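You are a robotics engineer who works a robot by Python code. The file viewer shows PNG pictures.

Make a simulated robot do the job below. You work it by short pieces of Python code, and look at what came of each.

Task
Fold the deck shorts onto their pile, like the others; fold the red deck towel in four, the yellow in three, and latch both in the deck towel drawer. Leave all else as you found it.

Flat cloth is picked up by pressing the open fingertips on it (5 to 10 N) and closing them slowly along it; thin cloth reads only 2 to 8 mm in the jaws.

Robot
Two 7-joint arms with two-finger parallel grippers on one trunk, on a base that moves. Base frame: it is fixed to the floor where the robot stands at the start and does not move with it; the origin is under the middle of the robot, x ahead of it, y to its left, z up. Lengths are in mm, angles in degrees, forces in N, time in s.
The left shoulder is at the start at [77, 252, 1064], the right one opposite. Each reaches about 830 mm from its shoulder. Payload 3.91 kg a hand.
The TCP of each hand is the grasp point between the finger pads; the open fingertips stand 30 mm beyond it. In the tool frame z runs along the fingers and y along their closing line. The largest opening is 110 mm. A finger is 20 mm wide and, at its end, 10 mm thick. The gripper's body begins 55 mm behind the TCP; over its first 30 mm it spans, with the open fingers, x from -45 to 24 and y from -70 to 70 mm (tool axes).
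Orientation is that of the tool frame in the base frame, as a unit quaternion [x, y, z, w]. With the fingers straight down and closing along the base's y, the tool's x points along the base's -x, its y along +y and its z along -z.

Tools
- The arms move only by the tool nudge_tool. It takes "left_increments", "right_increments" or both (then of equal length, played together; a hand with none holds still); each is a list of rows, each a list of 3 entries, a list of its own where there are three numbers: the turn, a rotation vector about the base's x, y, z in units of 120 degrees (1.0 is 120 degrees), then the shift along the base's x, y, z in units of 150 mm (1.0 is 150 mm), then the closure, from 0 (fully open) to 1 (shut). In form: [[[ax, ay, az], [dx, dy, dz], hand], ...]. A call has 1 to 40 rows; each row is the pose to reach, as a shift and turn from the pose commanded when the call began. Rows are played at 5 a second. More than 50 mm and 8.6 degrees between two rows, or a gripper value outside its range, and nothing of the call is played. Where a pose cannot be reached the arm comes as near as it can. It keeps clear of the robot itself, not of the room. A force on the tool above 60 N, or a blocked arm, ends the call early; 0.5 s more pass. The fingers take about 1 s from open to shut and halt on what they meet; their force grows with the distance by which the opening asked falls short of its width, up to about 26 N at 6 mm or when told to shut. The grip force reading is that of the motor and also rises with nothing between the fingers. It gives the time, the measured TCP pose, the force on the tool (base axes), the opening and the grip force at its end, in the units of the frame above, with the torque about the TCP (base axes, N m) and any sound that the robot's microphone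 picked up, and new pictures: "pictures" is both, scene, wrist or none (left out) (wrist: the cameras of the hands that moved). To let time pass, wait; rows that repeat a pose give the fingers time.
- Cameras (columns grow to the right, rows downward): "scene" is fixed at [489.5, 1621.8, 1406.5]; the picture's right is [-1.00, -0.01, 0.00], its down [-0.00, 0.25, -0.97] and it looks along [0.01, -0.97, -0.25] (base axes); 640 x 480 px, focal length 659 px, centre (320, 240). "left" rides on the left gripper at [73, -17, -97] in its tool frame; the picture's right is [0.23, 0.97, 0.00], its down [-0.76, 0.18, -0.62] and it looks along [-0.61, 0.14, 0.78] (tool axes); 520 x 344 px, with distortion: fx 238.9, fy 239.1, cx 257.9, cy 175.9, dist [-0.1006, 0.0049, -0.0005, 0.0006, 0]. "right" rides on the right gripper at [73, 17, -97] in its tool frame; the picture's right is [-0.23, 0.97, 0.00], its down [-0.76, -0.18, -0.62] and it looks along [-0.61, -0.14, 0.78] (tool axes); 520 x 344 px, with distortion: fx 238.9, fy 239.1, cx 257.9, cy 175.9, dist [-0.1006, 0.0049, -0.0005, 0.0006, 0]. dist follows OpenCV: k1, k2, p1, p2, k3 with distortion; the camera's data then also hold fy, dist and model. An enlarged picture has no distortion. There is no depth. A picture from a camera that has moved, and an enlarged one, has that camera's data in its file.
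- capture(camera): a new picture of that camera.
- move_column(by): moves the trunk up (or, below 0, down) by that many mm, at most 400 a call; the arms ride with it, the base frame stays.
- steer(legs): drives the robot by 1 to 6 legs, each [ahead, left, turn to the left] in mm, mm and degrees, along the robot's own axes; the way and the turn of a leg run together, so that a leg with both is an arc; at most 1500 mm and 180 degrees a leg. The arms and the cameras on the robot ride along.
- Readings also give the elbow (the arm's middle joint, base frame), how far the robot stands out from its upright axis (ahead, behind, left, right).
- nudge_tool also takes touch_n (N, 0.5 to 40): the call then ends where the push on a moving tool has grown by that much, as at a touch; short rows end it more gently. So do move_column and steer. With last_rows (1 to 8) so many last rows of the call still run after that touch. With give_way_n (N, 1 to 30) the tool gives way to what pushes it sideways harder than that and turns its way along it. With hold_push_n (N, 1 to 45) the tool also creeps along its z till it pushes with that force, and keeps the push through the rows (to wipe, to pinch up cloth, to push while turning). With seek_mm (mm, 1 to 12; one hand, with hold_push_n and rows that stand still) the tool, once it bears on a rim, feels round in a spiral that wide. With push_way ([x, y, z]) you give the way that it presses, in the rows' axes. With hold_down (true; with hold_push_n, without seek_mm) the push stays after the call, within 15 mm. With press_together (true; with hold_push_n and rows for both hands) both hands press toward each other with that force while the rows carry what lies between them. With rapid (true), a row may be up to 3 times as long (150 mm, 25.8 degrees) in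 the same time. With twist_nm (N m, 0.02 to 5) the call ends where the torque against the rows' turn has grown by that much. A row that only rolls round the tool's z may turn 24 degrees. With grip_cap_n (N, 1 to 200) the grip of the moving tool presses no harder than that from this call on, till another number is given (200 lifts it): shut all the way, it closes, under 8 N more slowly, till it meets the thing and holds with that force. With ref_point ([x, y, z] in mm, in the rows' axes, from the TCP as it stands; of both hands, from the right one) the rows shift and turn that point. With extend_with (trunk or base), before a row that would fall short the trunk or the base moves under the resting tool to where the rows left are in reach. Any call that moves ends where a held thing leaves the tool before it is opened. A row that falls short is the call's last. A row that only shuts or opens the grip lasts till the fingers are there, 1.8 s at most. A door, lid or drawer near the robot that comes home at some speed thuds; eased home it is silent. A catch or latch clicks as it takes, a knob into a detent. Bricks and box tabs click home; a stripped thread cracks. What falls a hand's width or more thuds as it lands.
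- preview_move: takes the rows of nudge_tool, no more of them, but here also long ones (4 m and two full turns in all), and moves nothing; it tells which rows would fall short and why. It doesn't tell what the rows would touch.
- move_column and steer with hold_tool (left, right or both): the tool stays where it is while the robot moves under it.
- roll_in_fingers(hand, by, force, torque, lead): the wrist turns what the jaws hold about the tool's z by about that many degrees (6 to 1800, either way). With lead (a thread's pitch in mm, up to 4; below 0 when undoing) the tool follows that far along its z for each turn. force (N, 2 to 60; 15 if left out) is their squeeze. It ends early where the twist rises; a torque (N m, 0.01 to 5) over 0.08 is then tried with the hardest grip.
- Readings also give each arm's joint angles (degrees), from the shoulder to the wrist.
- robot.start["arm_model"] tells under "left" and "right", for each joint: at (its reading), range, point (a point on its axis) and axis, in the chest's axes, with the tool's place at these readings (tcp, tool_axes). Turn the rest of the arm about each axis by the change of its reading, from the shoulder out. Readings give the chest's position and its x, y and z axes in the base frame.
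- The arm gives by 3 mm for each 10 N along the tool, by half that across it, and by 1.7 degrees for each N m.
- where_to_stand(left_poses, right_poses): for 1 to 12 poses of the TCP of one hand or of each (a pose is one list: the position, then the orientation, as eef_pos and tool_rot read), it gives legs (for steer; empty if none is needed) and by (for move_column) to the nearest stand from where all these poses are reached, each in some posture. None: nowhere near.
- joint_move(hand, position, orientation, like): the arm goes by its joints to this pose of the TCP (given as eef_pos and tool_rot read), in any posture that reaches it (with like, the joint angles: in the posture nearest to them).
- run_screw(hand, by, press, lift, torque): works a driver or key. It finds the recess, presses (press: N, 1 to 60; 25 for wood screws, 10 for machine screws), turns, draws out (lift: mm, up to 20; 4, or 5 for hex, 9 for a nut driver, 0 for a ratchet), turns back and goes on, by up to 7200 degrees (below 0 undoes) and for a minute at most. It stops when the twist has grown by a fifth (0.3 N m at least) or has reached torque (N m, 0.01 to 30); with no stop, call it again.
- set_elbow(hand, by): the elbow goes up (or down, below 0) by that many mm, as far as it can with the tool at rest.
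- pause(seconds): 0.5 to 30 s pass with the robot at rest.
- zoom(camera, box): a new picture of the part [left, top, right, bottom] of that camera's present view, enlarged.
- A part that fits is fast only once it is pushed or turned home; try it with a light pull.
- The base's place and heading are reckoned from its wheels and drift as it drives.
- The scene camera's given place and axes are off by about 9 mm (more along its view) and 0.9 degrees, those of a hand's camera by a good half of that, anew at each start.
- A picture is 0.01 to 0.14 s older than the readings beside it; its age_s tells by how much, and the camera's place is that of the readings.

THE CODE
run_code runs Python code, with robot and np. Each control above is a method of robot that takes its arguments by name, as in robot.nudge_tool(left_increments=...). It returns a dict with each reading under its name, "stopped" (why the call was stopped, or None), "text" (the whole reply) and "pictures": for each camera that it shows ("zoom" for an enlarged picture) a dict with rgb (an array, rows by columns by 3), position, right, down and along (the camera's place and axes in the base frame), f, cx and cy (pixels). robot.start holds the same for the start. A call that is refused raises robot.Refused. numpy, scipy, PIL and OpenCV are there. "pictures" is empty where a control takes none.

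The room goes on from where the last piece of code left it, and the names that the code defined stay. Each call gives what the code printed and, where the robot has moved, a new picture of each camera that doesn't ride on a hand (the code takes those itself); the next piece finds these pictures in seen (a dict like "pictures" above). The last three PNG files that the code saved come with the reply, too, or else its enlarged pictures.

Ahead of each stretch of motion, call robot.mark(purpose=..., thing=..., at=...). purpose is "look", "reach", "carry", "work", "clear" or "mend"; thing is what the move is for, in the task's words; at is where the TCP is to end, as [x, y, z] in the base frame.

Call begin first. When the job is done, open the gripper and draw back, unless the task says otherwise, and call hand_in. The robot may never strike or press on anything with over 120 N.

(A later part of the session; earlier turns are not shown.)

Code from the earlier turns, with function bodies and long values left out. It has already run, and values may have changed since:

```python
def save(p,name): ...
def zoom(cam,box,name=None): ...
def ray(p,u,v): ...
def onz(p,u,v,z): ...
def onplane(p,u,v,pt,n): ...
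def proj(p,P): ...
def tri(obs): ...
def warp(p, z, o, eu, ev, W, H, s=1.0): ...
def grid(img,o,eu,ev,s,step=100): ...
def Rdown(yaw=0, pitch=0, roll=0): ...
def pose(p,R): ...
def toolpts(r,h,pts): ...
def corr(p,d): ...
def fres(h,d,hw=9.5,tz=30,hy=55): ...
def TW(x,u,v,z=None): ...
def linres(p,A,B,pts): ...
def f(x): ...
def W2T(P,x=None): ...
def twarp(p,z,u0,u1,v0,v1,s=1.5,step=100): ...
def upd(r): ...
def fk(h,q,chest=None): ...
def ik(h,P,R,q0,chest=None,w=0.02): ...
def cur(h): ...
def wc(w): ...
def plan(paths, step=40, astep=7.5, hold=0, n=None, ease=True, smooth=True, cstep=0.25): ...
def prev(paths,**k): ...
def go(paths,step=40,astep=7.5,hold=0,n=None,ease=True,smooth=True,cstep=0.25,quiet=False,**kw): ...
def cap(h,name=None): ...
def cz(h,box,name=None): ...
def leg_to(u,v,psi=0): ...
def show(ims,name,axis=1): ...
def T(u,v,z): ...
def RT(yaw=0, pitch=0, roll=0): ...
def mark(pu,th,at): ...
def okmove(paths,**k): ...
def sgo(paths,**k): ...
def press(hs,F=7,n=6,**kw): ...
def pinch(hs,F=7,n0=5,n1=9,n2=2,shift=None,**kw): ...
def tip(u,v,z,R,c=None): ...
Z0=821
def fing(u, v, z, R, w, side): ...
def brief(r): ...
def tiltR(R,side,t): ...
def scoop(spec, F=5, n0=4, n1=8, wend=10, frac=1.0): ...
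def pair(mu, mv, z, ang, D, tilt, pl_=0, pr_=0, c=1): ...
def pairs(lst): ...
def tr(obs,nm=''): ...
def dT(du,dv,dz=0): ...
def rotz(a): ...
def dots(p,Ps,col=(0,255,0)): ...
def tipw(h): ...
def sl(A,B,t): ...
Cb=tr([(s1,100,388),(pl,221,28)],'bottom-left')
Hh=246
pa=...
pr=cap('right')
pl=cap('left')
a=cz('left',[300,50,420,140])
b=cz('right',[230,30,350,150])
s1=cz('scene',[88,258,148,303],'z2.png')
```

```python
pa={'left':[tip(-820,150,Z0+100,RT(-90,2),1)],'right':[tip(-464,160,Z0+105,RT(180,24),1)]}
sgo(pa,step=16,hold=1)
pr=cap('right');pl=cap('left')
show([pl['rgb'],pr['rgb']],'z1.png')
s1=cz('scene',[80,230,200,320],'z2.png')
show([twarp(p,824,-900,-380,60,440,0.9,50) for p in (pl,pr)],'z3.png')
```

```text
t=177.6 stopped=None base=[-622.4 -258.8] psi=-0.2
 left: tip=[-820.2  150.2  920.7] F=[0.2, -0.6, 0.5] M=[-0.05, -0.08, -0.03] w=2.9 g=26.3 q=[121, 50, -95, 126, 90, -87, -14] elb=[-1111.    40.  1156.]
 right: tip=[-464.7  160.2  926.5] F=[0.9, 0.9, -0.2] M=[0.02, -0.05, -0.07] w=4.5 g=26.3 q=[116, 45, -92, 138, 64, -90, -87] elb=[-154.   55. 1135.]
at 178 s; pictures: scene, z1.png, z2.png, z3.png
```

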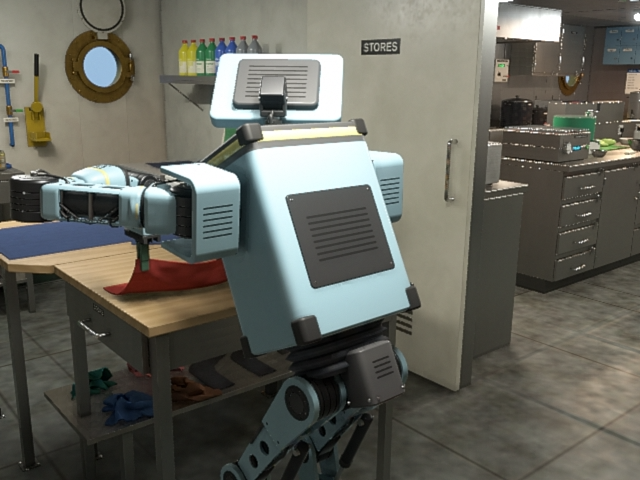

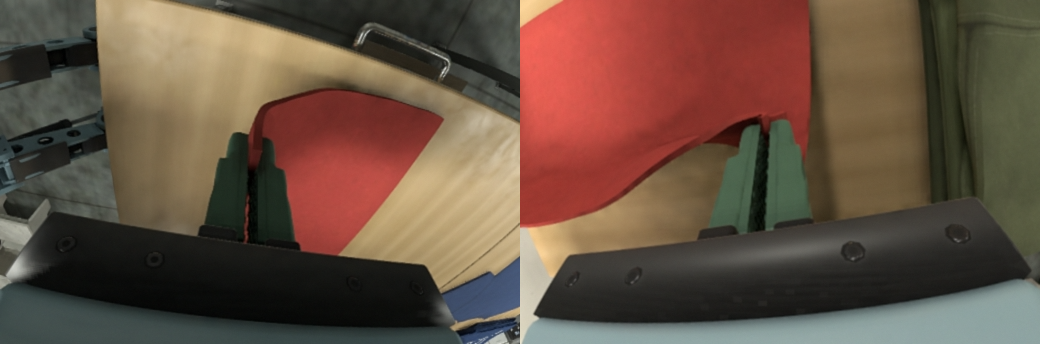

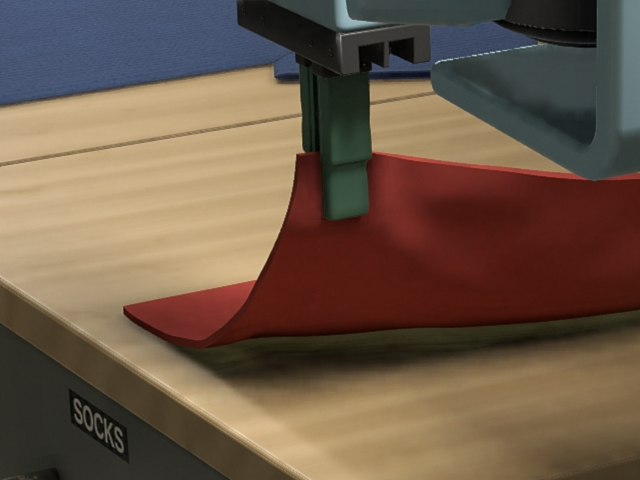

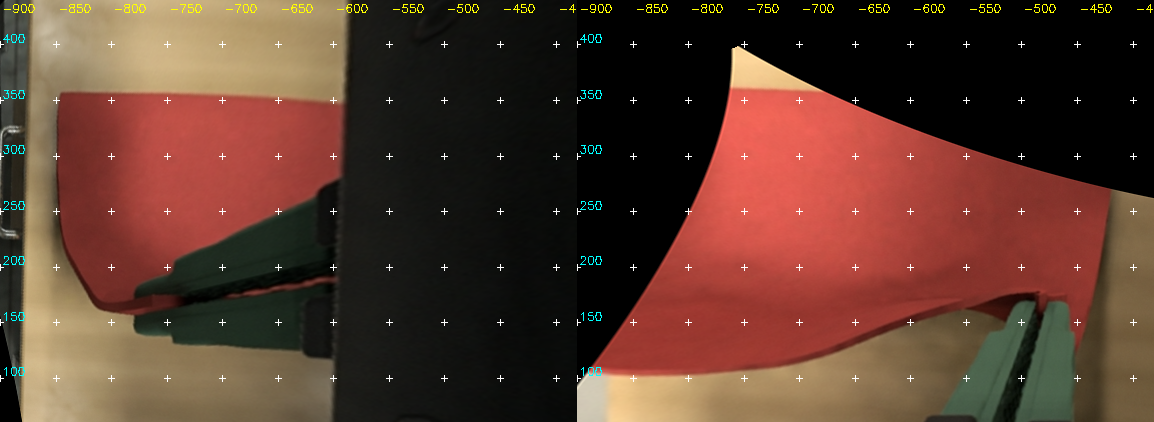

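```python
pa={'left':[tip(-820,68,Z0+92,RT(-90,-14),1)],'right':[tip(-463,72,Z0+92,RT(180,0),1)]}
sgo(pa,step=16,hold=1)
pr=cap('right');pl=cap('left')
show([pl['rgb'],pr['rgb']],'z1.png')
s1=cz('scene',[90,230,250,330],'z2.png')
show([twarp(p,824,-900,-380,0,380,0.9,50) for p in (pl,pr)],'z3.png')
```

```text
t=179.4 stopped=None base=[-622.4 -258.8] psi=-0.2
 left: tip=[-820.9   67.6  912.8] F=[-0.3, -0.3, -0.9] M=[-0.03, -0.07, 0.03] w=2.9 g=26.0 q=[119, 51, -96, 130, 102, -89, -12] elb=[-1114.    32.  1149.]
 right: tip=[-464.2   72.8  915.1] F=[0.1, 0.2, 0.1] M=[0.0, -0.04, -0.05] w=4.5 g=25.8 q=[114, 45, -89, 138, 88, -91, -88] elb=[-155.   55. 1130.]
at 180 s; pictures: scene, z1.png, z2.png, z3.png
```

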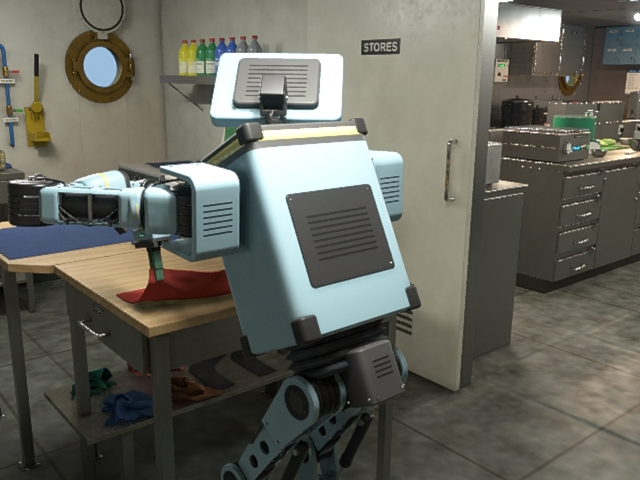

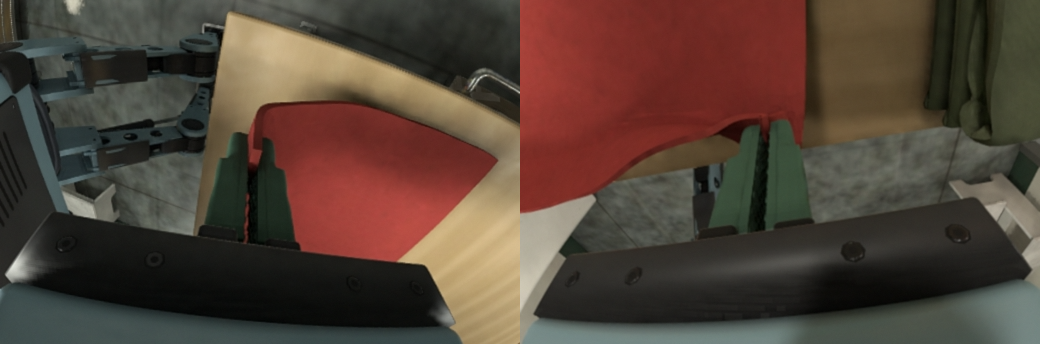

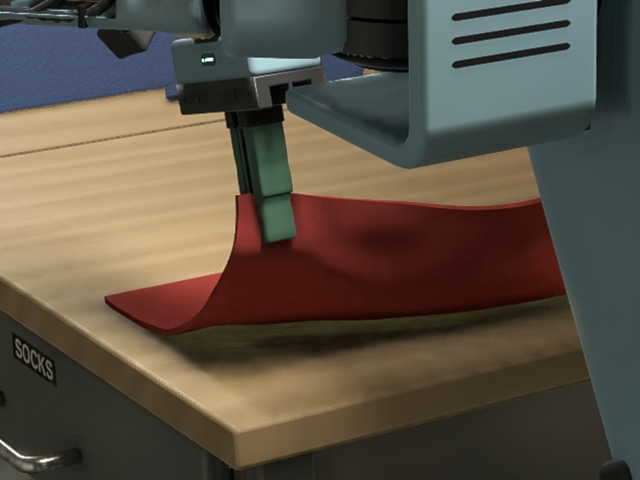

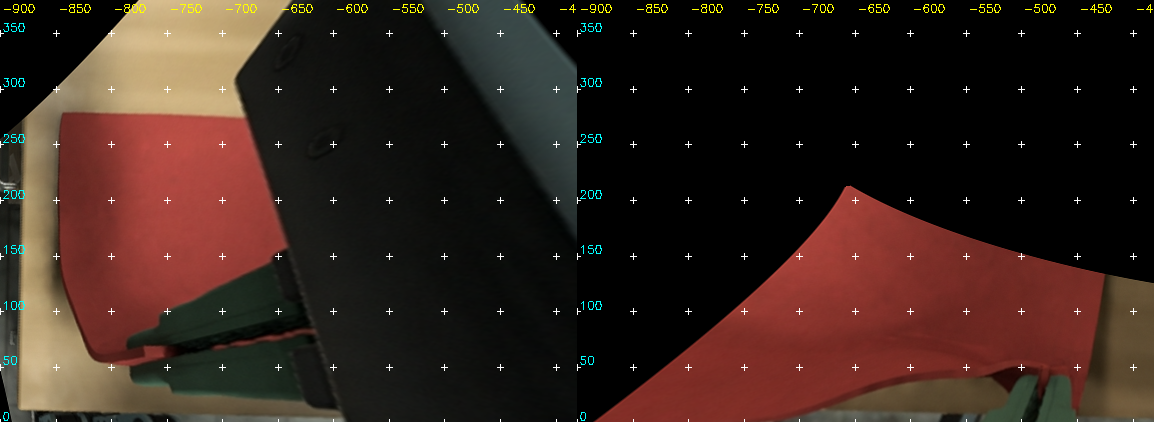

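```python
pa={'left':[tip(-821,115,Z0+104,RT(-90,-8),1),tip(-822,175,Z0+100,RT(-90,-5),1)],'right':[tip(-463,122,Z0+112,RT(180,14),1),tip(-463,188,Z0+108,RT(180,28),1)]}
sgo(pa,step=20,hold=1)
pr=cap('right');pl=cap('left')
show([pl['rgb'],pr['rgb']],'z1.png')
show([twarp(p,824,-900,-380,40,380,0.9,50) for p in (pl,pr)],'z3.png')
b=cz('right',[200,0,380,120],'z2.png')
```

```text
t=181.5 stopped=None base=[-622.4 -258.8] psi=-0.2
 left: tip=[-821.5  175.3  920.3] F=[-0.2, 0.3, 0.9] M=[0.03, 0.07, 0.0] w=2.9 g=26.0 q=[120, 46, -95, 114, 96, -89, -22] elb=[-1092.    52.  1155.]
 right: tip=[-461.7  187.8  927.8] F=[-0.4, -0.2, 0.6] M=[0.04, -0.02, 0.02] w=4.5 g=26.2 q=[115, 45, -93, 135, 59, -88, -89] elb=[-157.   53. 1134.]
at 182 s; pictures: scene, z1.png, z3.png, z2.png
```

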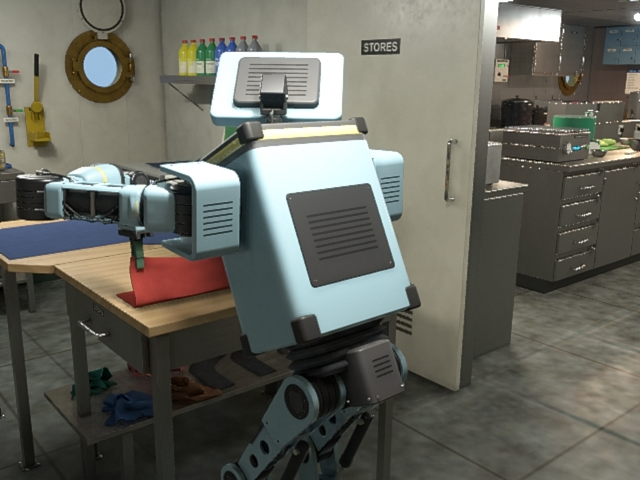

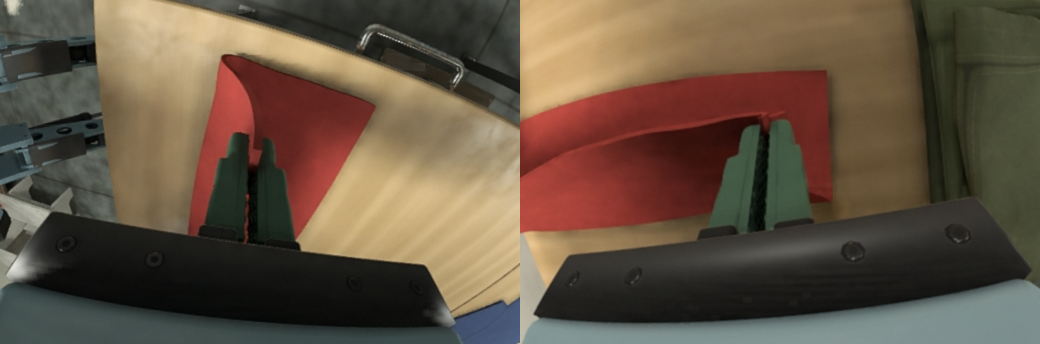

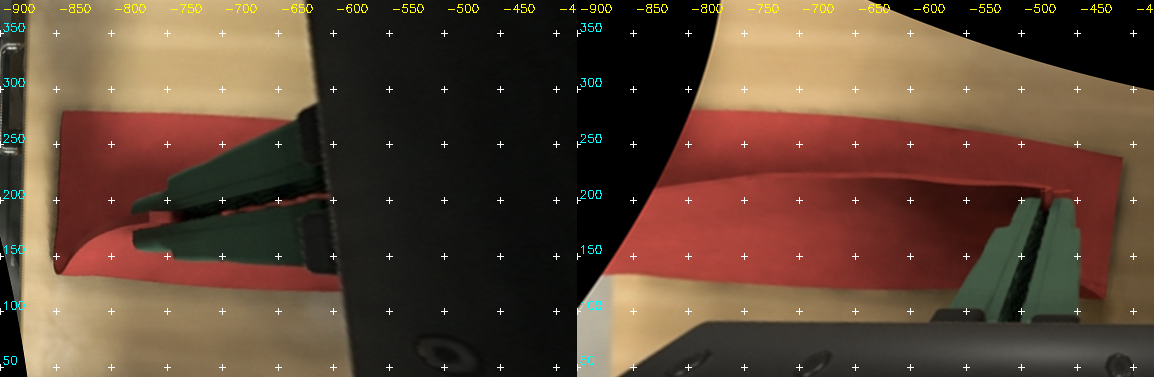

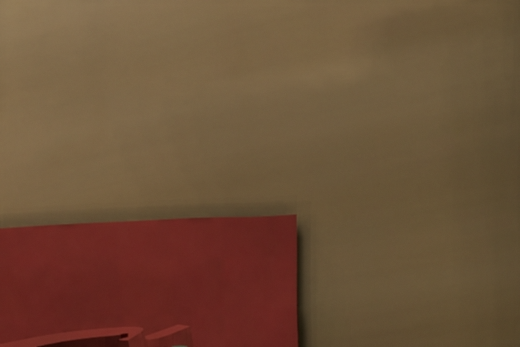

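```python
pa={'left':[tip(-824,222,Z0+66,RT(-91,-18),1),tip(-826,248,Z0+30,RT(-92,-30),1),tip(-826,252,Z0+13,RT(-92,-35),1)],
    'right':[tip(-458,218,Z0+70,RT(177,16),1),tip(-454,232,Z0+32,RT(174,4),1),tip(-453,233,Z0+11,RT(172,0),1)]}
sgo(pa,step=18,astep=5,hold=1)
pr=cap('right');pl=cap('left')
show([pl['rgb'],pr['rgb']],'z1.png')
s1=cz('scene',[90,230,250,330],'z2.png')
```

```text
t=183.9 stopped=None base=[-622.4 -258.8] psi=-0.2
 left: tip=[-825.5  252.8  833.9] F=[-3.0, -0.9, -0.1] M=[-0.05, 0.0, 0.01] w=2.9 g=25.7 q=[107, 22, -96, 56, 108, -105, -57] elb=[-975.  111. 1088.]
 right: tip=[-451.8  233.5  831.4] F=[2.5, 2.0, 0.6] M=[0.09, -0.08, 0.06] w=4.5 g=26.1 q=[106, 38, -93, 102, 80, -83, -107] elb=[-189.   73. 1093.]
at 184 s; pictures: scene, z1.png, z2.png
```

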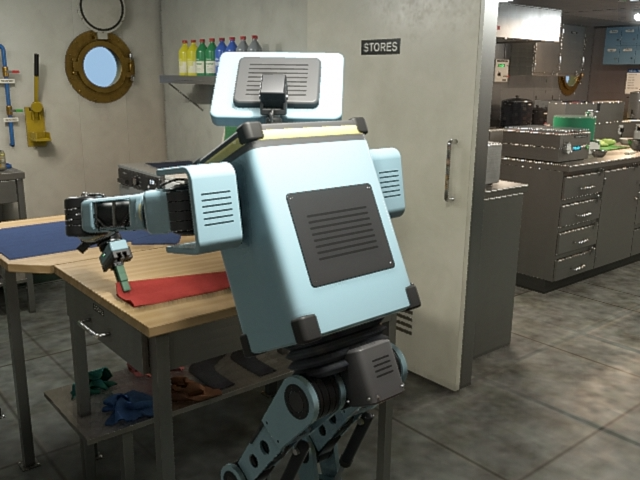

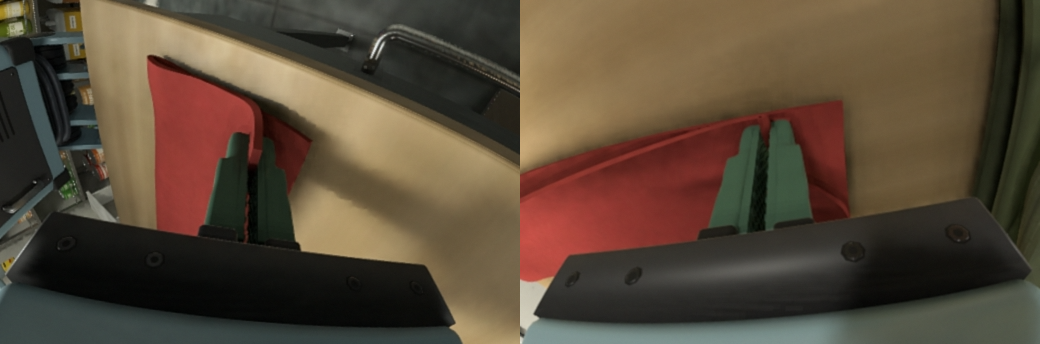

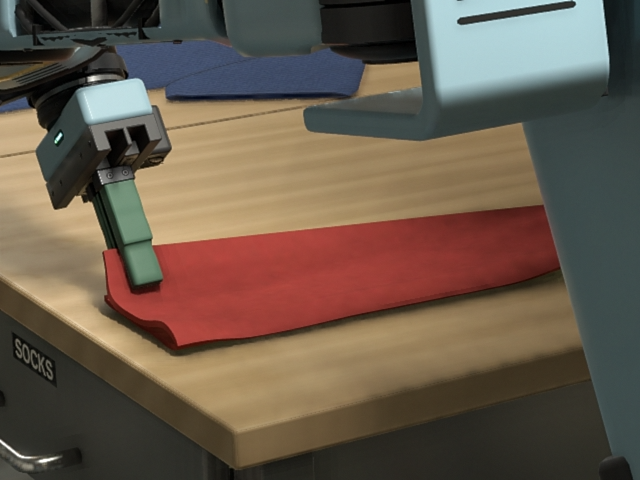

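```python
mark('clear','red deck towel',T(-700,250,1000))
pa={'left':[tip(-825,251,Z0+17,RT(-92,-32),wc(22)),tip(-824,292,Z0+20,RT(-92,-24),wc(26)),tip(-815,290,Z0+70,RT(-90,-12),wc(50)),tip(-760,170,Z0+190,RT(-90,0),wc(100))],
    'right':[tip(-440,231,Z0+9,RT(172,0),wc(30)),tip(-424,229,Z0+11,RT(172,0),wc(50)),tip(-420,225,Z0+60,RT(172,0),wc(56)),tip(-435,190,Z0+150,RT(172,8),wc(66))]}
print(okmove(pa,step=22,cstep=.08))
sgo(pa,step=25,cstep=.08)
pr=cap('right');pl=cap('left')
show([pl['rgb'],pr['rgb']],'z1.png')
s1=cz('scene',[90,230,250,330],'z2.png')
show([twarp(p,827,-900,-380,40,380,0.9,50) for p in (pl,pr)],'z3.png')
```

```text
(True, 'every row is in reach', 19)
t=188.0 stopped=None base=[-622.4 -258.8] psi=-0.2
 left: tip=[-761.4  168.8 1010.7] F=[0.2, -0.4, 0.2] M=[-0.03, 0.0, 0.01] w=100.3 g=0.1 q=[130, 38, -90, 115, 104, -93, -12] elb=[-1052.    74.  1206.]
 right: tip=[-434.8  189.7  970.1] F=[-0.1, 0.0, -0.2] M=[0.01, -0.02, 0.02] w=66.2 g=0.0 q=[121, 47, -86, 121, 88, -93, -98] elb=[-148.   52. 1163.]
at 188 s; pictures: scene, z1.png, z2.png, z3.png
```

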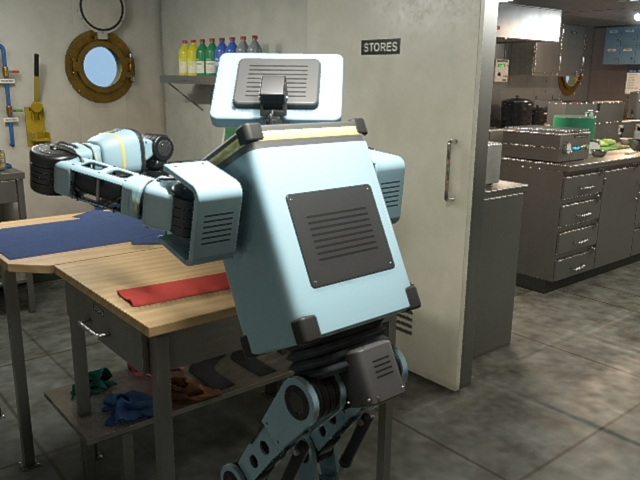

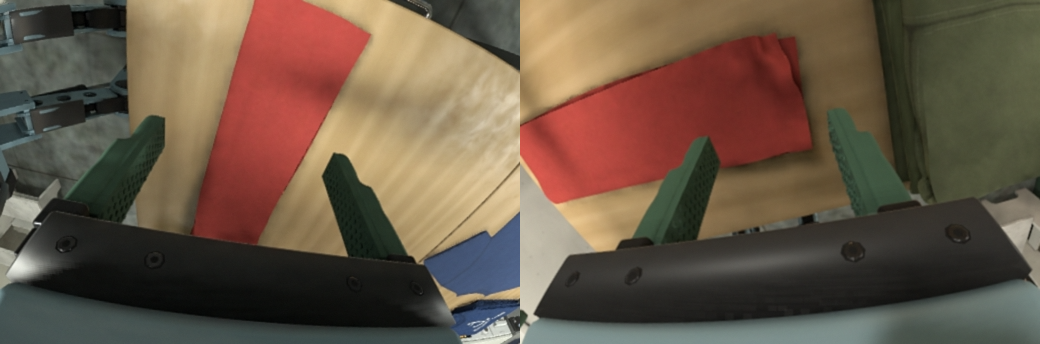

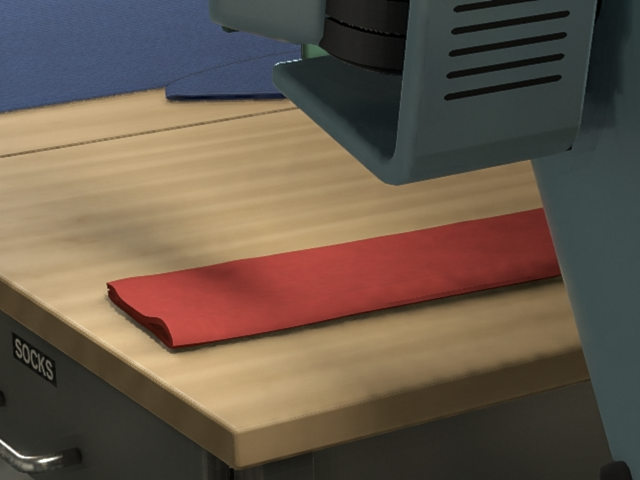

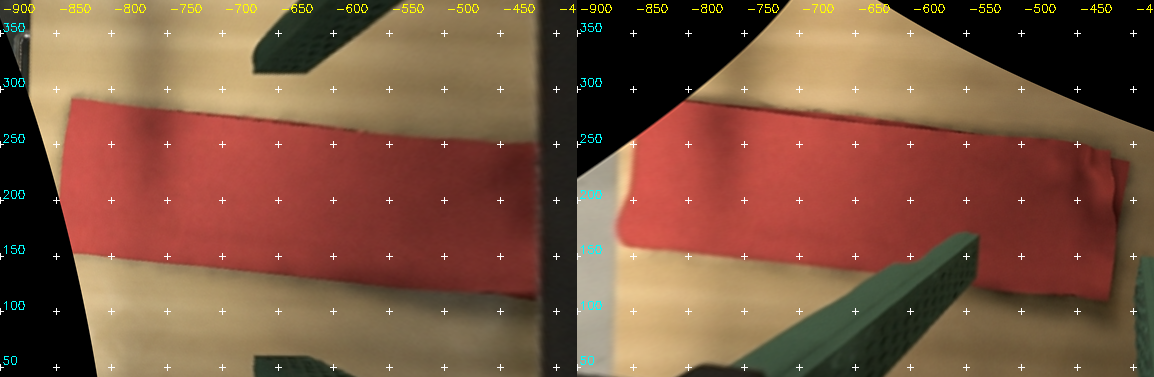

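```python
Rs=tiltR(RT(174),1,10)
pa={'right':[fing(-406,176,Z0+50,Rs,52,1),fing(-407,175,Z0+5,Rs,52,1)],
    'left':[tip(-900,140,1030,RT(-80,0,-8),wc(100)),tip(-1000,130,1030,RT(-72,0,-14),wc(100))]}
chk={'right':pa['right']+[tip(-600,197,Z0+165,tiltR(RT(174),1,0),1),tip(-794,217,Z0+18,tiltR(RT(174),1,-12),1)],'left':pa['left']+[pa['left'][-1]]*2}
print(okmove(chk))
```

```text
(False, "right hand would fall short: row 20, 21, 22 (row 20: the arm would meet the robot's body; short by 20.0 mm and 1.0 degrees; no clear posture reaches the last pose from here; it does with the base 141.0 mm ahead and 141.0 to the left; with extend_with the robot looks for a place from which the rows are in reach)", 22)
at 188 s; pictures: scene
```

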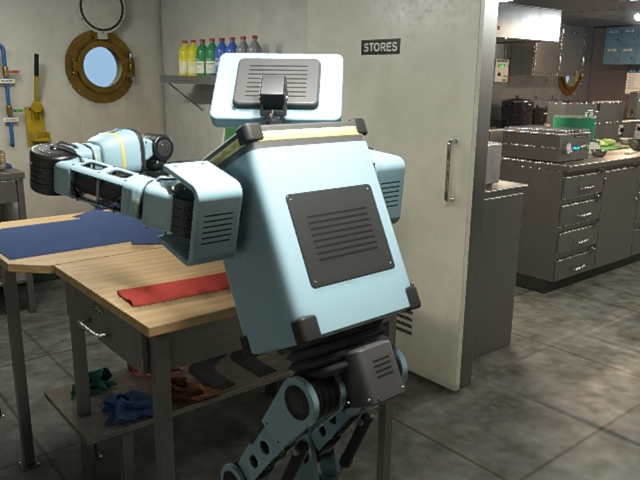

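```python
for t_,p_ in((0,0),(5,0),(-5,-5),(10,0)):
    chk={'right':pa['right']+[tip(-600,197,Z0+165,tiltR(RT(174),1,5),1),tip(-794,217,Z0+18,tiltR(RT(174,p_),1,t_),1)],'left':pa['left']+[pa['left'][-1]]*2}
    print(t_,p_,okmove(chk)[1][:120])
mark('reach','red deck towel',pa['right'][-1][0])
sgo(pa,step=30)
pr=cap('right');pl=cap('left')
show([pl['rgb'],pr['rgb']],'z1.png')
show([twarp(pl,827,-900,-380,40,380,0.9,50),twarp(pr,827,-500,-360,130,270,0.4,20)],'z3.png')
```

```text
0 0 right hand would fall short: row 22 (row 22: the arm would meet the robot's body; short by 20.0 mm and 0.0 degrees; no c
5 0 every row is in reach
-5 -5 right hand would fall short: row 21, 22 (row 21: the arm would meet the robot's body; short by 34.0 mm and 1.0 degrees; 
10 0 every row is in reach
t=190.5 stopped=None base=[-622.4 -258.8] psi=-0.2
 left: tip=[-999.5  130.3 1030. ] F=[0.0, -0.7, 0.2] M=[-0.01, 0.01, -0.02] w=100.3 g=0.1 q=[127, 82, -83, 117, 110, -96, -34] elb=[-1201.  -127.  1158.]
 right: tip=[-432.5  177.1  831.3] F=[-0.2, 0.3, 1.0] M=[0.02, -0.03, -0.03] w=52.2 g=0.1 q=[103, 52, -92, 117, 81, -74, -108] elb=[-130.   25. 1090.]
at 190 s; pictures: scene, z1.png, z3.png
```

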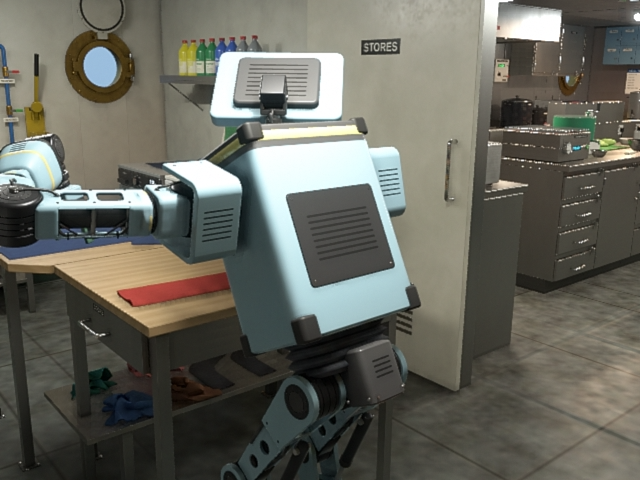

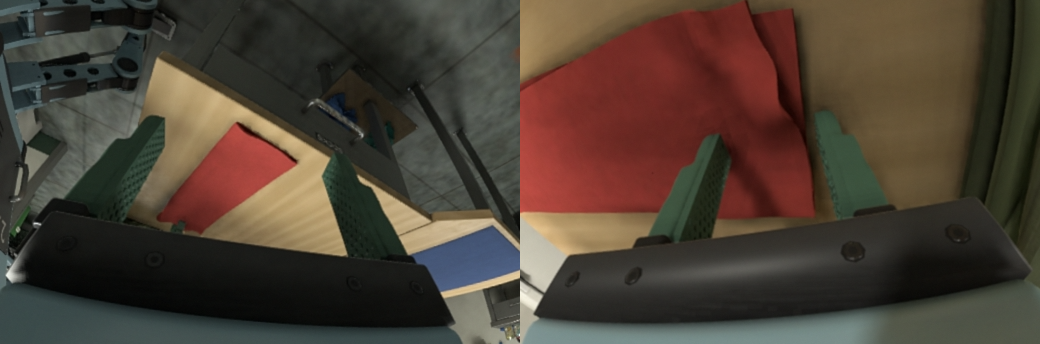

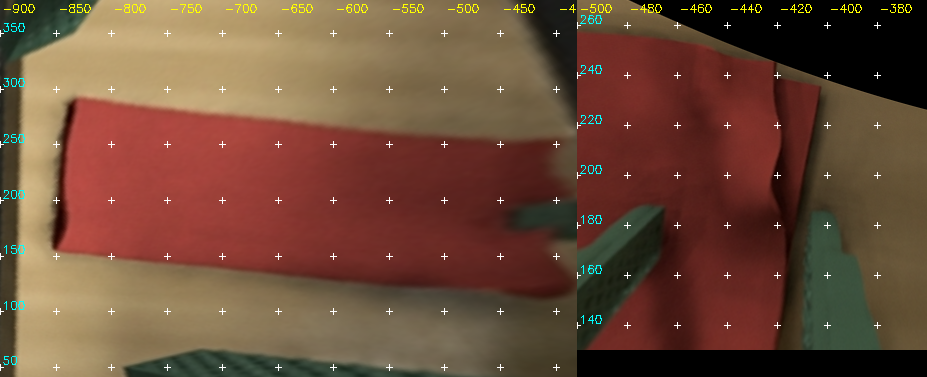

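```python
scoop({'right':1},F=4,n0=3,n1=7,wend=9)
pr=cap('right');b=cz('right',[150,20,370,200])
show([pr['rgb'],b['rgb']],'z1.png')
```

```text
t=193.3 stopped=None base=[-622.4 -258.8] psi=-0.2
 left: tip=[-999.4  129.9 1030.2] F=[0.3, -0.2, -0.2] M=[-0.02, 0.0, 0.01] w=100.3 g=0.1 q=[127, 82, -83, 117, 110, -96, -34] elb=[-1201.  -127.  1158.]
 right: tip=[-454.8  181.   828. ] F=[-1.1, -2.0, 5.5] M=[-0.02, -0.04, 0.02] w=10.3 g=23.1 q=[103, 48, -91, 116, 79, -74, -105] elb=[-145.   37. 1082.]
at 193 s; pictures: scene, z1.png
```

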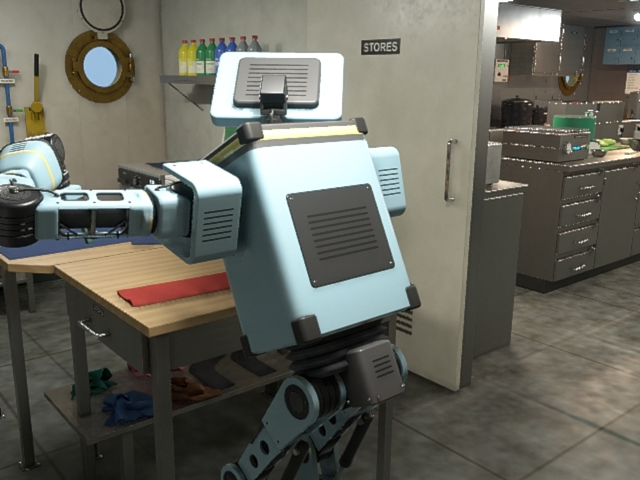

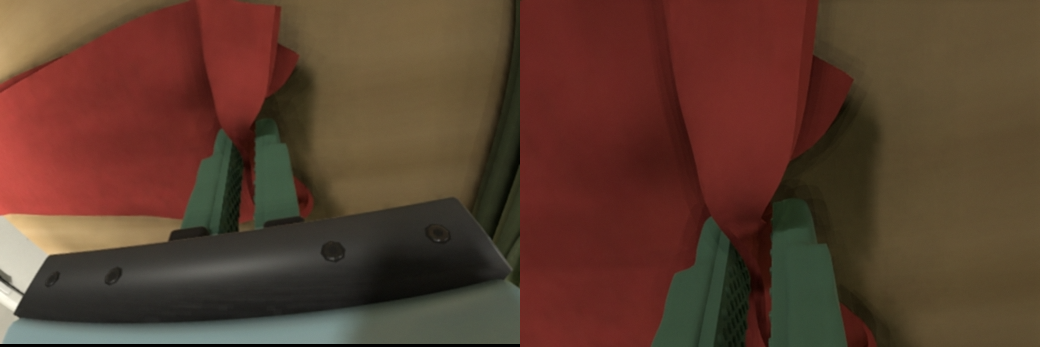

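```python
Rt=lambda t:tiltR(RT(174),1,t)
pa={'right':[tip(-470,182,Z0+60,Rt(10),1),tip(-532,188,Z0+138,Rt(8),1),tip(-630,199,Z0+160,Rt(6),1),tip(-730,209,Z0+122,Rt(5),1),tip(-780,215,Z0+62,Rt(5),1),tip(-794,217,Z0+22,Rt(5),1)]}
mark('work','red deck towel',pa['right'][-1][0])
sgo(pa,step=28,hold=1)
pr=cap('right');pl=cap('left')
show([pl['rgb'],pr['rgb']],'z1.png')
s1=cz('scene',[100,235,220,325],'z2.png')
```

```text
t=197.5 stopped=None base=[-622.4 -258.8] psi=-0.2
 left: tip=[-999.3  129.9 1030.4] F=[-0.6, -0.1, -0.1] M=[0.01, -0.05, 0.05] w=100.3 g=0.1 q=[128, 82, -83, 116, 111, -97, -34] elb=[-1202.  -125.  1157.]
 right: tip=[-794.7  216.9  840.9] F=[-0.3, 0.0, 1.9] M=[0.03, -0.05, -0.03] w=8.9 g=19.5 q=[108, -16, -94, 60, 85, -80, -99] elb=[-488.  107. 1096.]
at 197 s; pictures: scene, z1.png, z2.png
```

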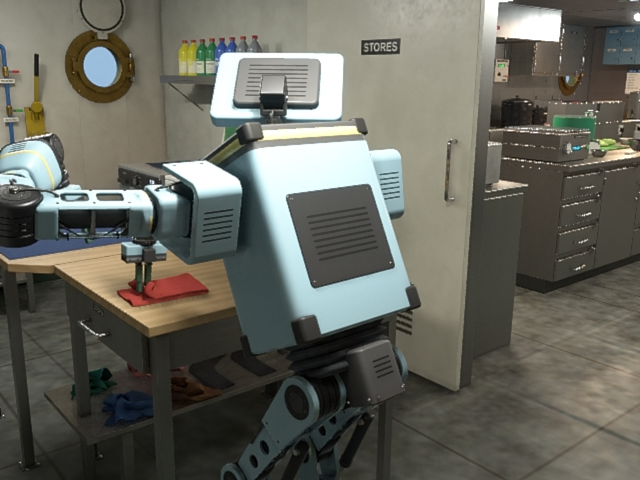

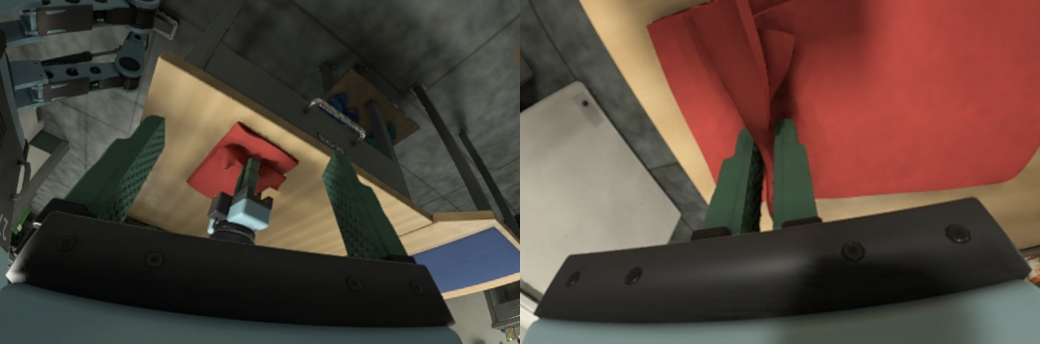

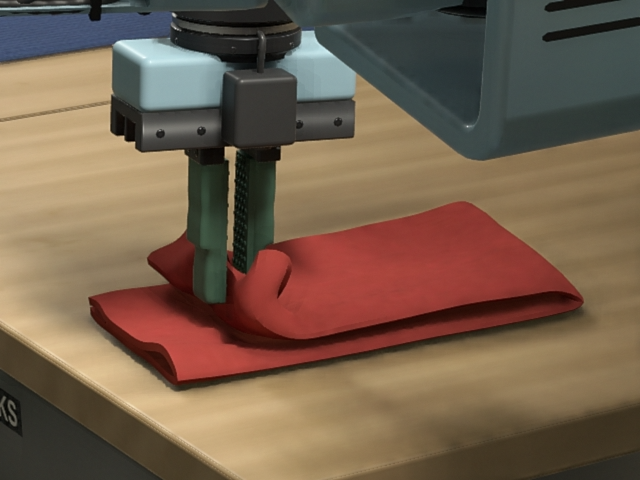

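```python
pa={'right':[fing(-790,216,Z0+23,Rt(14),56,1)]}
sgo(pa,n=5,hold=1)
pr=cap('right');pl=cap('left')
show([pl['rgb'],pr['rgb']],'z1.png')
s1=cz('scene',[100,235,220,325],'z2.png')
```

```text
t=198.8 stopped=None base=[-622.4 -258.8] psi=-0.2
 left: tip=[-999.2  130.1 1030.4] F=[0.5, 0.4, 0.1] M=[0.01, 0.01, 0.0] w=100.3 g=0.1 q=[128, 82, -83, 116, 111, -97, -34] elb=[-1202.  -125.  1157.]
 right: tip=[-815.1  217.8  850.3] F=[-0.3, -1.1, -0.5] M=[0.02, 0.0, 0.01] w=55.3 g=0.0 q=[107, -12, -91, 64, 83, -73, -98] elb=[-471.  112. 1087.]
at 199 s; pictures: scene, z1.png, z2.png
```

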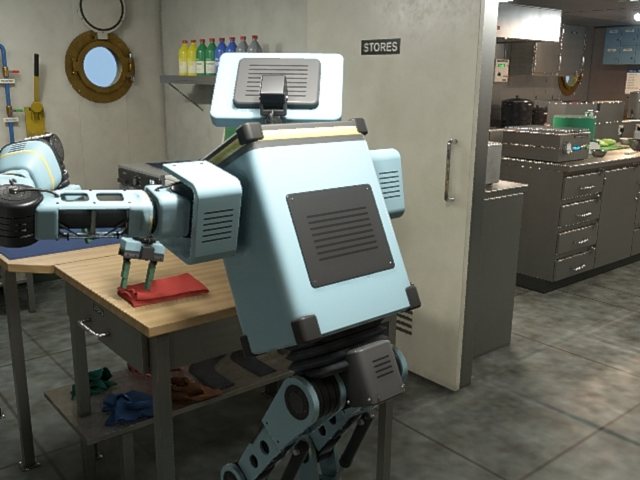

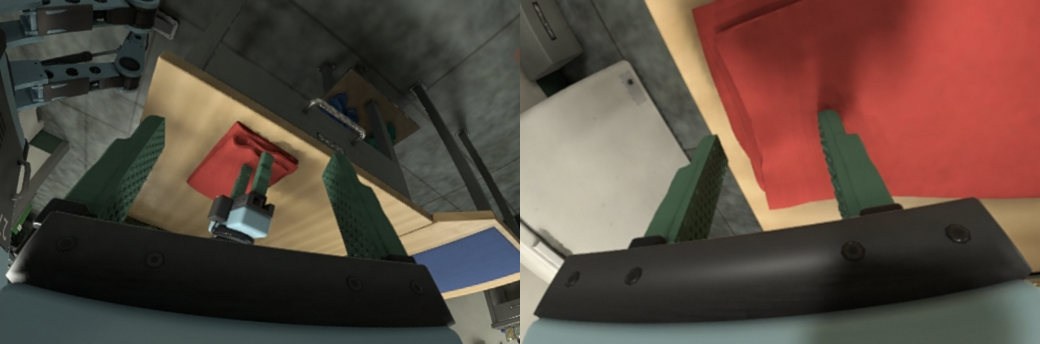

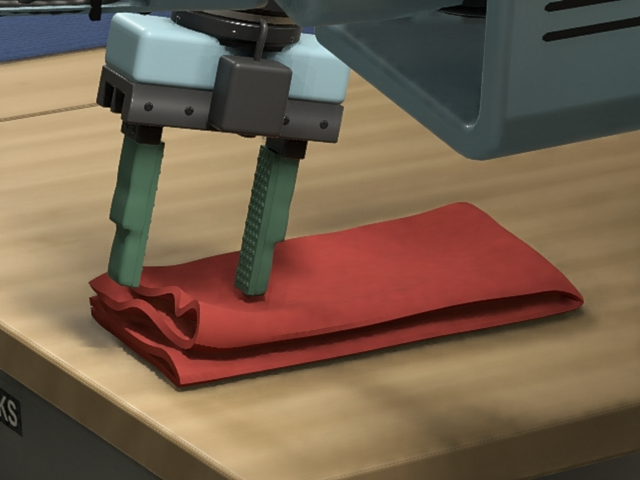

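```python
mark('clear','red deck towel',T(-480,330,1030))
sgo({'right':[tip(-805,218,Z0+90,Rt(12),wc(66)),tip(-720,215,Z0+175,RT(140,3),wc(90))]})
pr=cap('right');pl=cap('left')
show([twarp(p,833,-880,-580,100,330,0.5,50) for p in (pl,pr)],'z1.png')
s1=cz('scene',[100,235,220,325],'z2.png')
```

```text
t=201.1 stopped=None base=[-622.4 -258.8] psi=-0.2
 left: tip=[-999.3  130.1 1030.4] F=[0.5, 0.2, -0.4] M=[-0.01, -0.01, -0.02] w=100.3 g=0.1 q=[128, 82, -83, 116, 111, -97, -34] elb=[-1201.  -127.  1160.]
 right: tip=[-720.   214.8  995.8] F=[-0.7, -0.5, 0.5] M=[0.03, 0.01, 0.0] w=89.7 g=0.0 q=[124, -4, -86, 77, 94, -95, -59] elb=[-423.  127. 1183.]
at 201 s; pictures: scene, z1.png, z2.png
```

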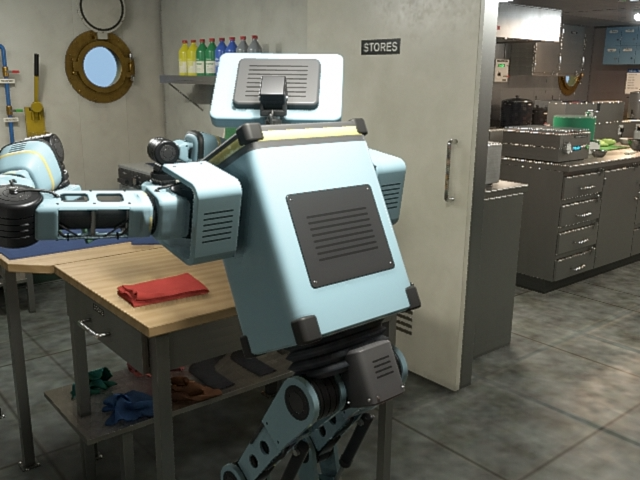

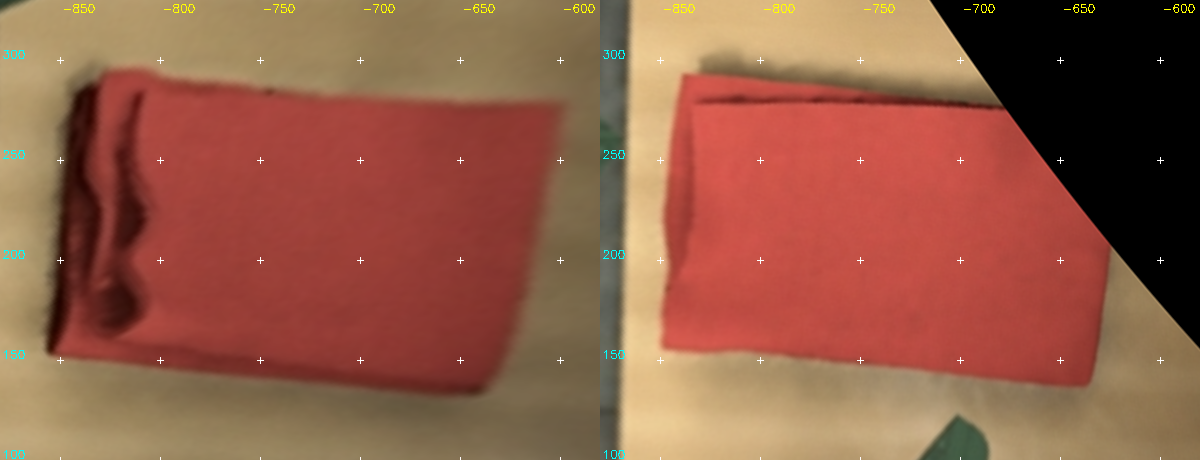

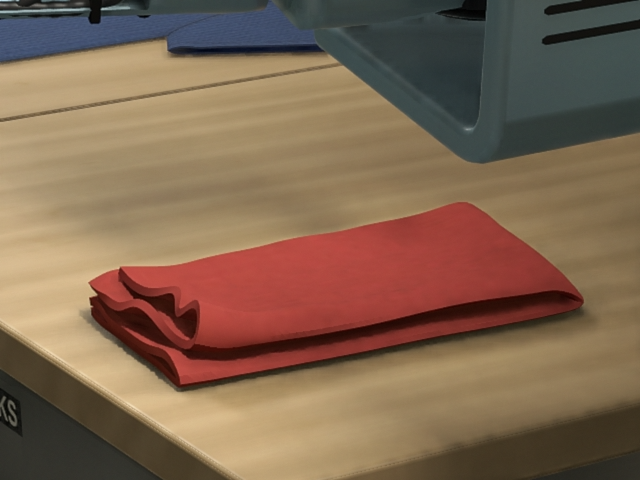

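```python
mark('reach','yellow deck towel',T(-135,440,1030))
sgo({'right':[tip(-432,385,990,RT(10,12),wc(100))],'left':[tip(-820,230,1040,RT(-65,10,-15),wc(100))]},astep=8.2)
lg=leg_to(-325,-205,0);print(lg)
r=upd(robot.steer(legs=[lg]));brief(r)
pr=cap('right');pl=cap('left')
a=cz('right',[130,0,400,190])
show([pl['rgb'],pr['rgb'],a['rgb']],'z1.png')
show([twarp(pr,830,-280,40,420,720,0.5,50)],'z3.png')
```

```text
t=205.3 stopped=None base=[-622.4 -258.8] psi=-0.2
 left: tip=[-820.1  230.3 1038.5] F=[0.0, 0.5, 0.3] M=[-0.02, 0.01, 0.0] w=100.3 g=0.0 q=[129, 53, -88, 112, 101, -81, -3] elb=[-1122.    16.  1195.]
 right: tip=[-433.1  386.   991. ] F=[0.5, 0.2, -0.7] M=[-0.04, 0.02, -0.01] w=99.9 g=0.1 q=[121, 29, -88, 74, 84, -87, 35] elb=[-234.  107. 1174.] 
 
[54.18676583725325, -297.30668159220164, 0.1557277905593466]
t=208.8 stopped=None base=[-326.  -207.2] psi=-0.2
 left: tip=[-523.5  283.5 1040. ] F=[-0.3, 0.2, 1.1] M=[-0.02, 0.01, 0.03] w=100.3 g=0.2 q=[129, 53, -88, 112, 101, -81, -3] elb=[-826.   68. 1197.]
 right: tip=[-138.1  438.4  991.6] F=[0.3, 0.4, 0.4] M=[0.0, -0.03, -0.04] w=99.9 g=0.1 q=[121, 29, -88, 75, 84, -87, 35] elb=[  59.  158. 1171.]
at 209 s; pictures: scene, z1.png, z3.png
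```

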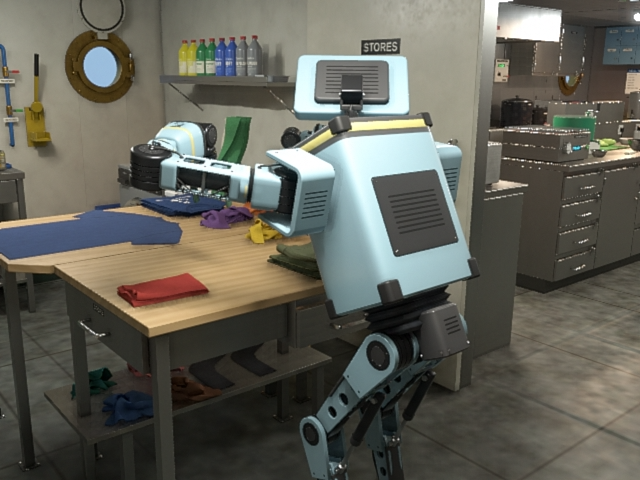

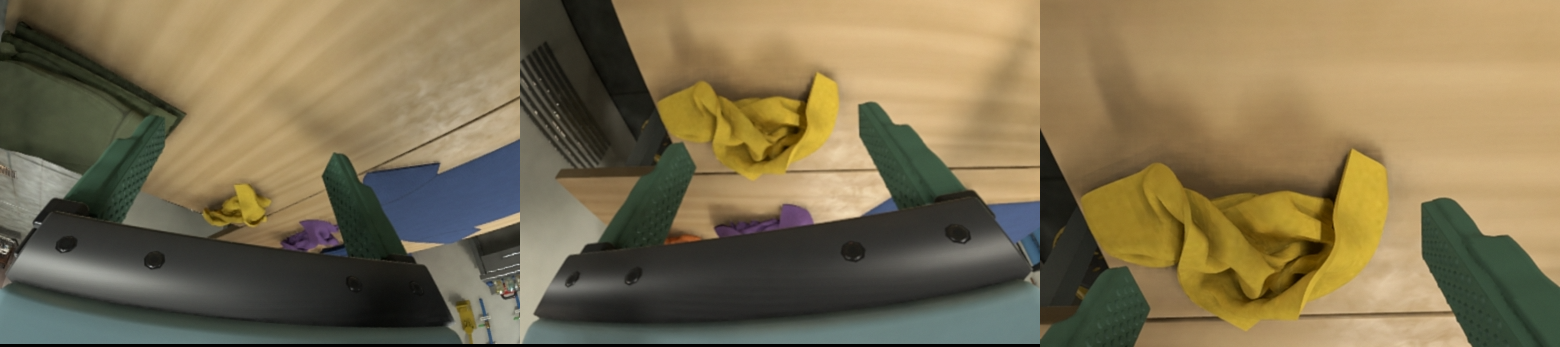

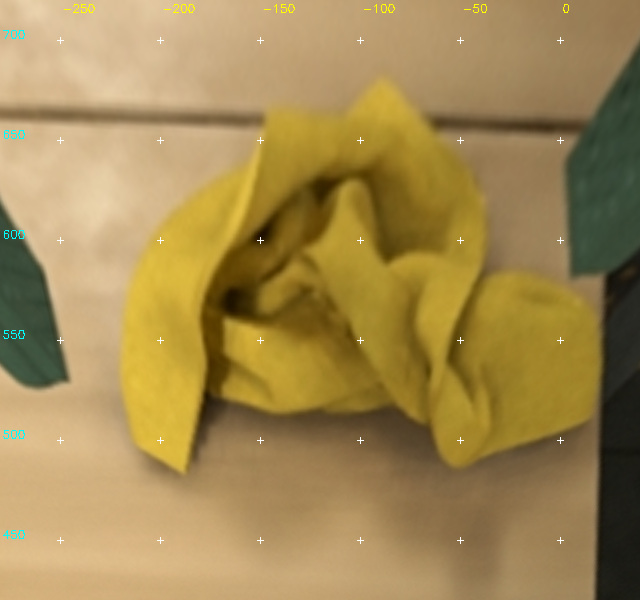

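```python
a=cz('right',[265,60,345,170]);b=cz('left',[195,170,280,235]);a2=cz('right',[130,65,230,165])
show([a['rgb'],b['rgb'],a2['rgb']],'z1.png')
s1=cz('scene',[238,210,294,252],'z2.png')
```

```text
at 209 s; pictures: z1.png, z2.png
```

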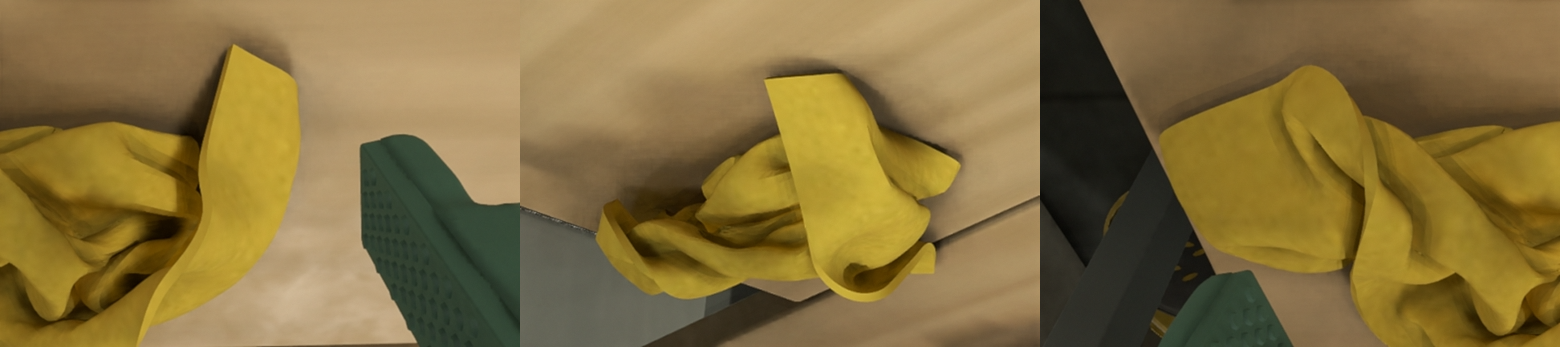

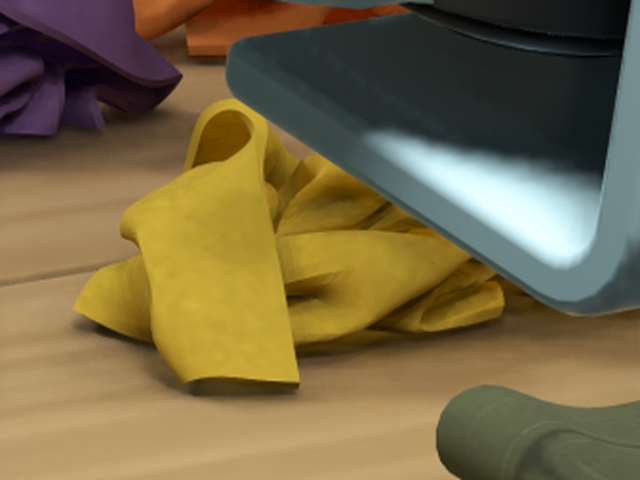

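```python
C1=tr([(a,233,45),(b,246,79)],'C1'); tr([(a,233,45),(b,246,79),(s1,298,385)],'C1 3')
F1=tr([(a,293,77),(b,320,73)],'F')
# edge points: intersect right-camera rays with the plane through the left camera's view of the edge
def edge3(pa_,pts,pb,l0,l1):
    o,d0=ray(pb,*l0);_,d1=ray(pb,*l1);n=np.cross(d0,d1)
    return [W2T(onplane(pa_,u,v,o,n)) for u,v in pts]
print(edge3(a,[(222,80),(211,115),(201,150)],b,(246,79),(272,175)))
print(edge3(a,[(222,80),(211,115),(201,150)],s1,(298,385),(280,265)))
```

```text
C1 [-189.5  487.8  825.8] [1.1, 1.1]
C1 3 [-194.9  491.9  823.1] [6.1, 6.8, 11.6]
F [-216.2  507.2  823.8] [4.7, 4.7]
[array([-184.9,  496.3,  833.3]), array([-180.2,  505. ,  843.2]), array([-175.9,  513.6,  853.4])]
[array([-189.9,  515.5,  799.7]), array([-184.8,  526. ,  809.8]), array([-180. ,  536.2,  820.6])]
at 209 s; pictures: none, as the robot has not moved
```

```python
Rs=tiltR(RT(54),1,18)
pa={'right':[fing(-195,470,Z0+90,tiltR(RT(45),1,18),56,1),fing(-206,485,Z0+45,Rs,46,1),fing(-206,486,Z0+6,Rs,46,1)]}
print(okmove(pa,step=22))
mark('reach','yellow deck towel',pa['right'][-1][0])
sgo(pa,step=22)
pr=cap('right');a=cz('right',[150,40,380,200]);b=cz('left',[195,150,295,235])
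show([a['rgb'],b['rgb'][::-1,::-1]],'z1.png')
s1=cz('scene',[238,210,294,252],'z2.png')
```

```text
(True, 'every row is in reach', 11)
t=211.6 stopped=None base=[-325.8 -207.2] psi=-0.2
 left: tip=[-523.3  283.5 1040.2] F=[1.0, 0.0, 0.0] M=[0.03, 0.0, 0.01] w=100.3 g=0.1 q=[129, 53, -88, 112, 101, -81, -3] elb=[-828.   71. 1196.]
 right: tip=[-192.3  503.9  833.2] F=[1.1, -0.5, -1.1] M=[-0.02, 0.01, -0.01] w=46.0 g=0.0 q=[109, 4, -98, 39, 75, -74, -15] elb=[ -85.  185. 1098.]
at 212 s; pictures: scene, z1.png, z2.png
```

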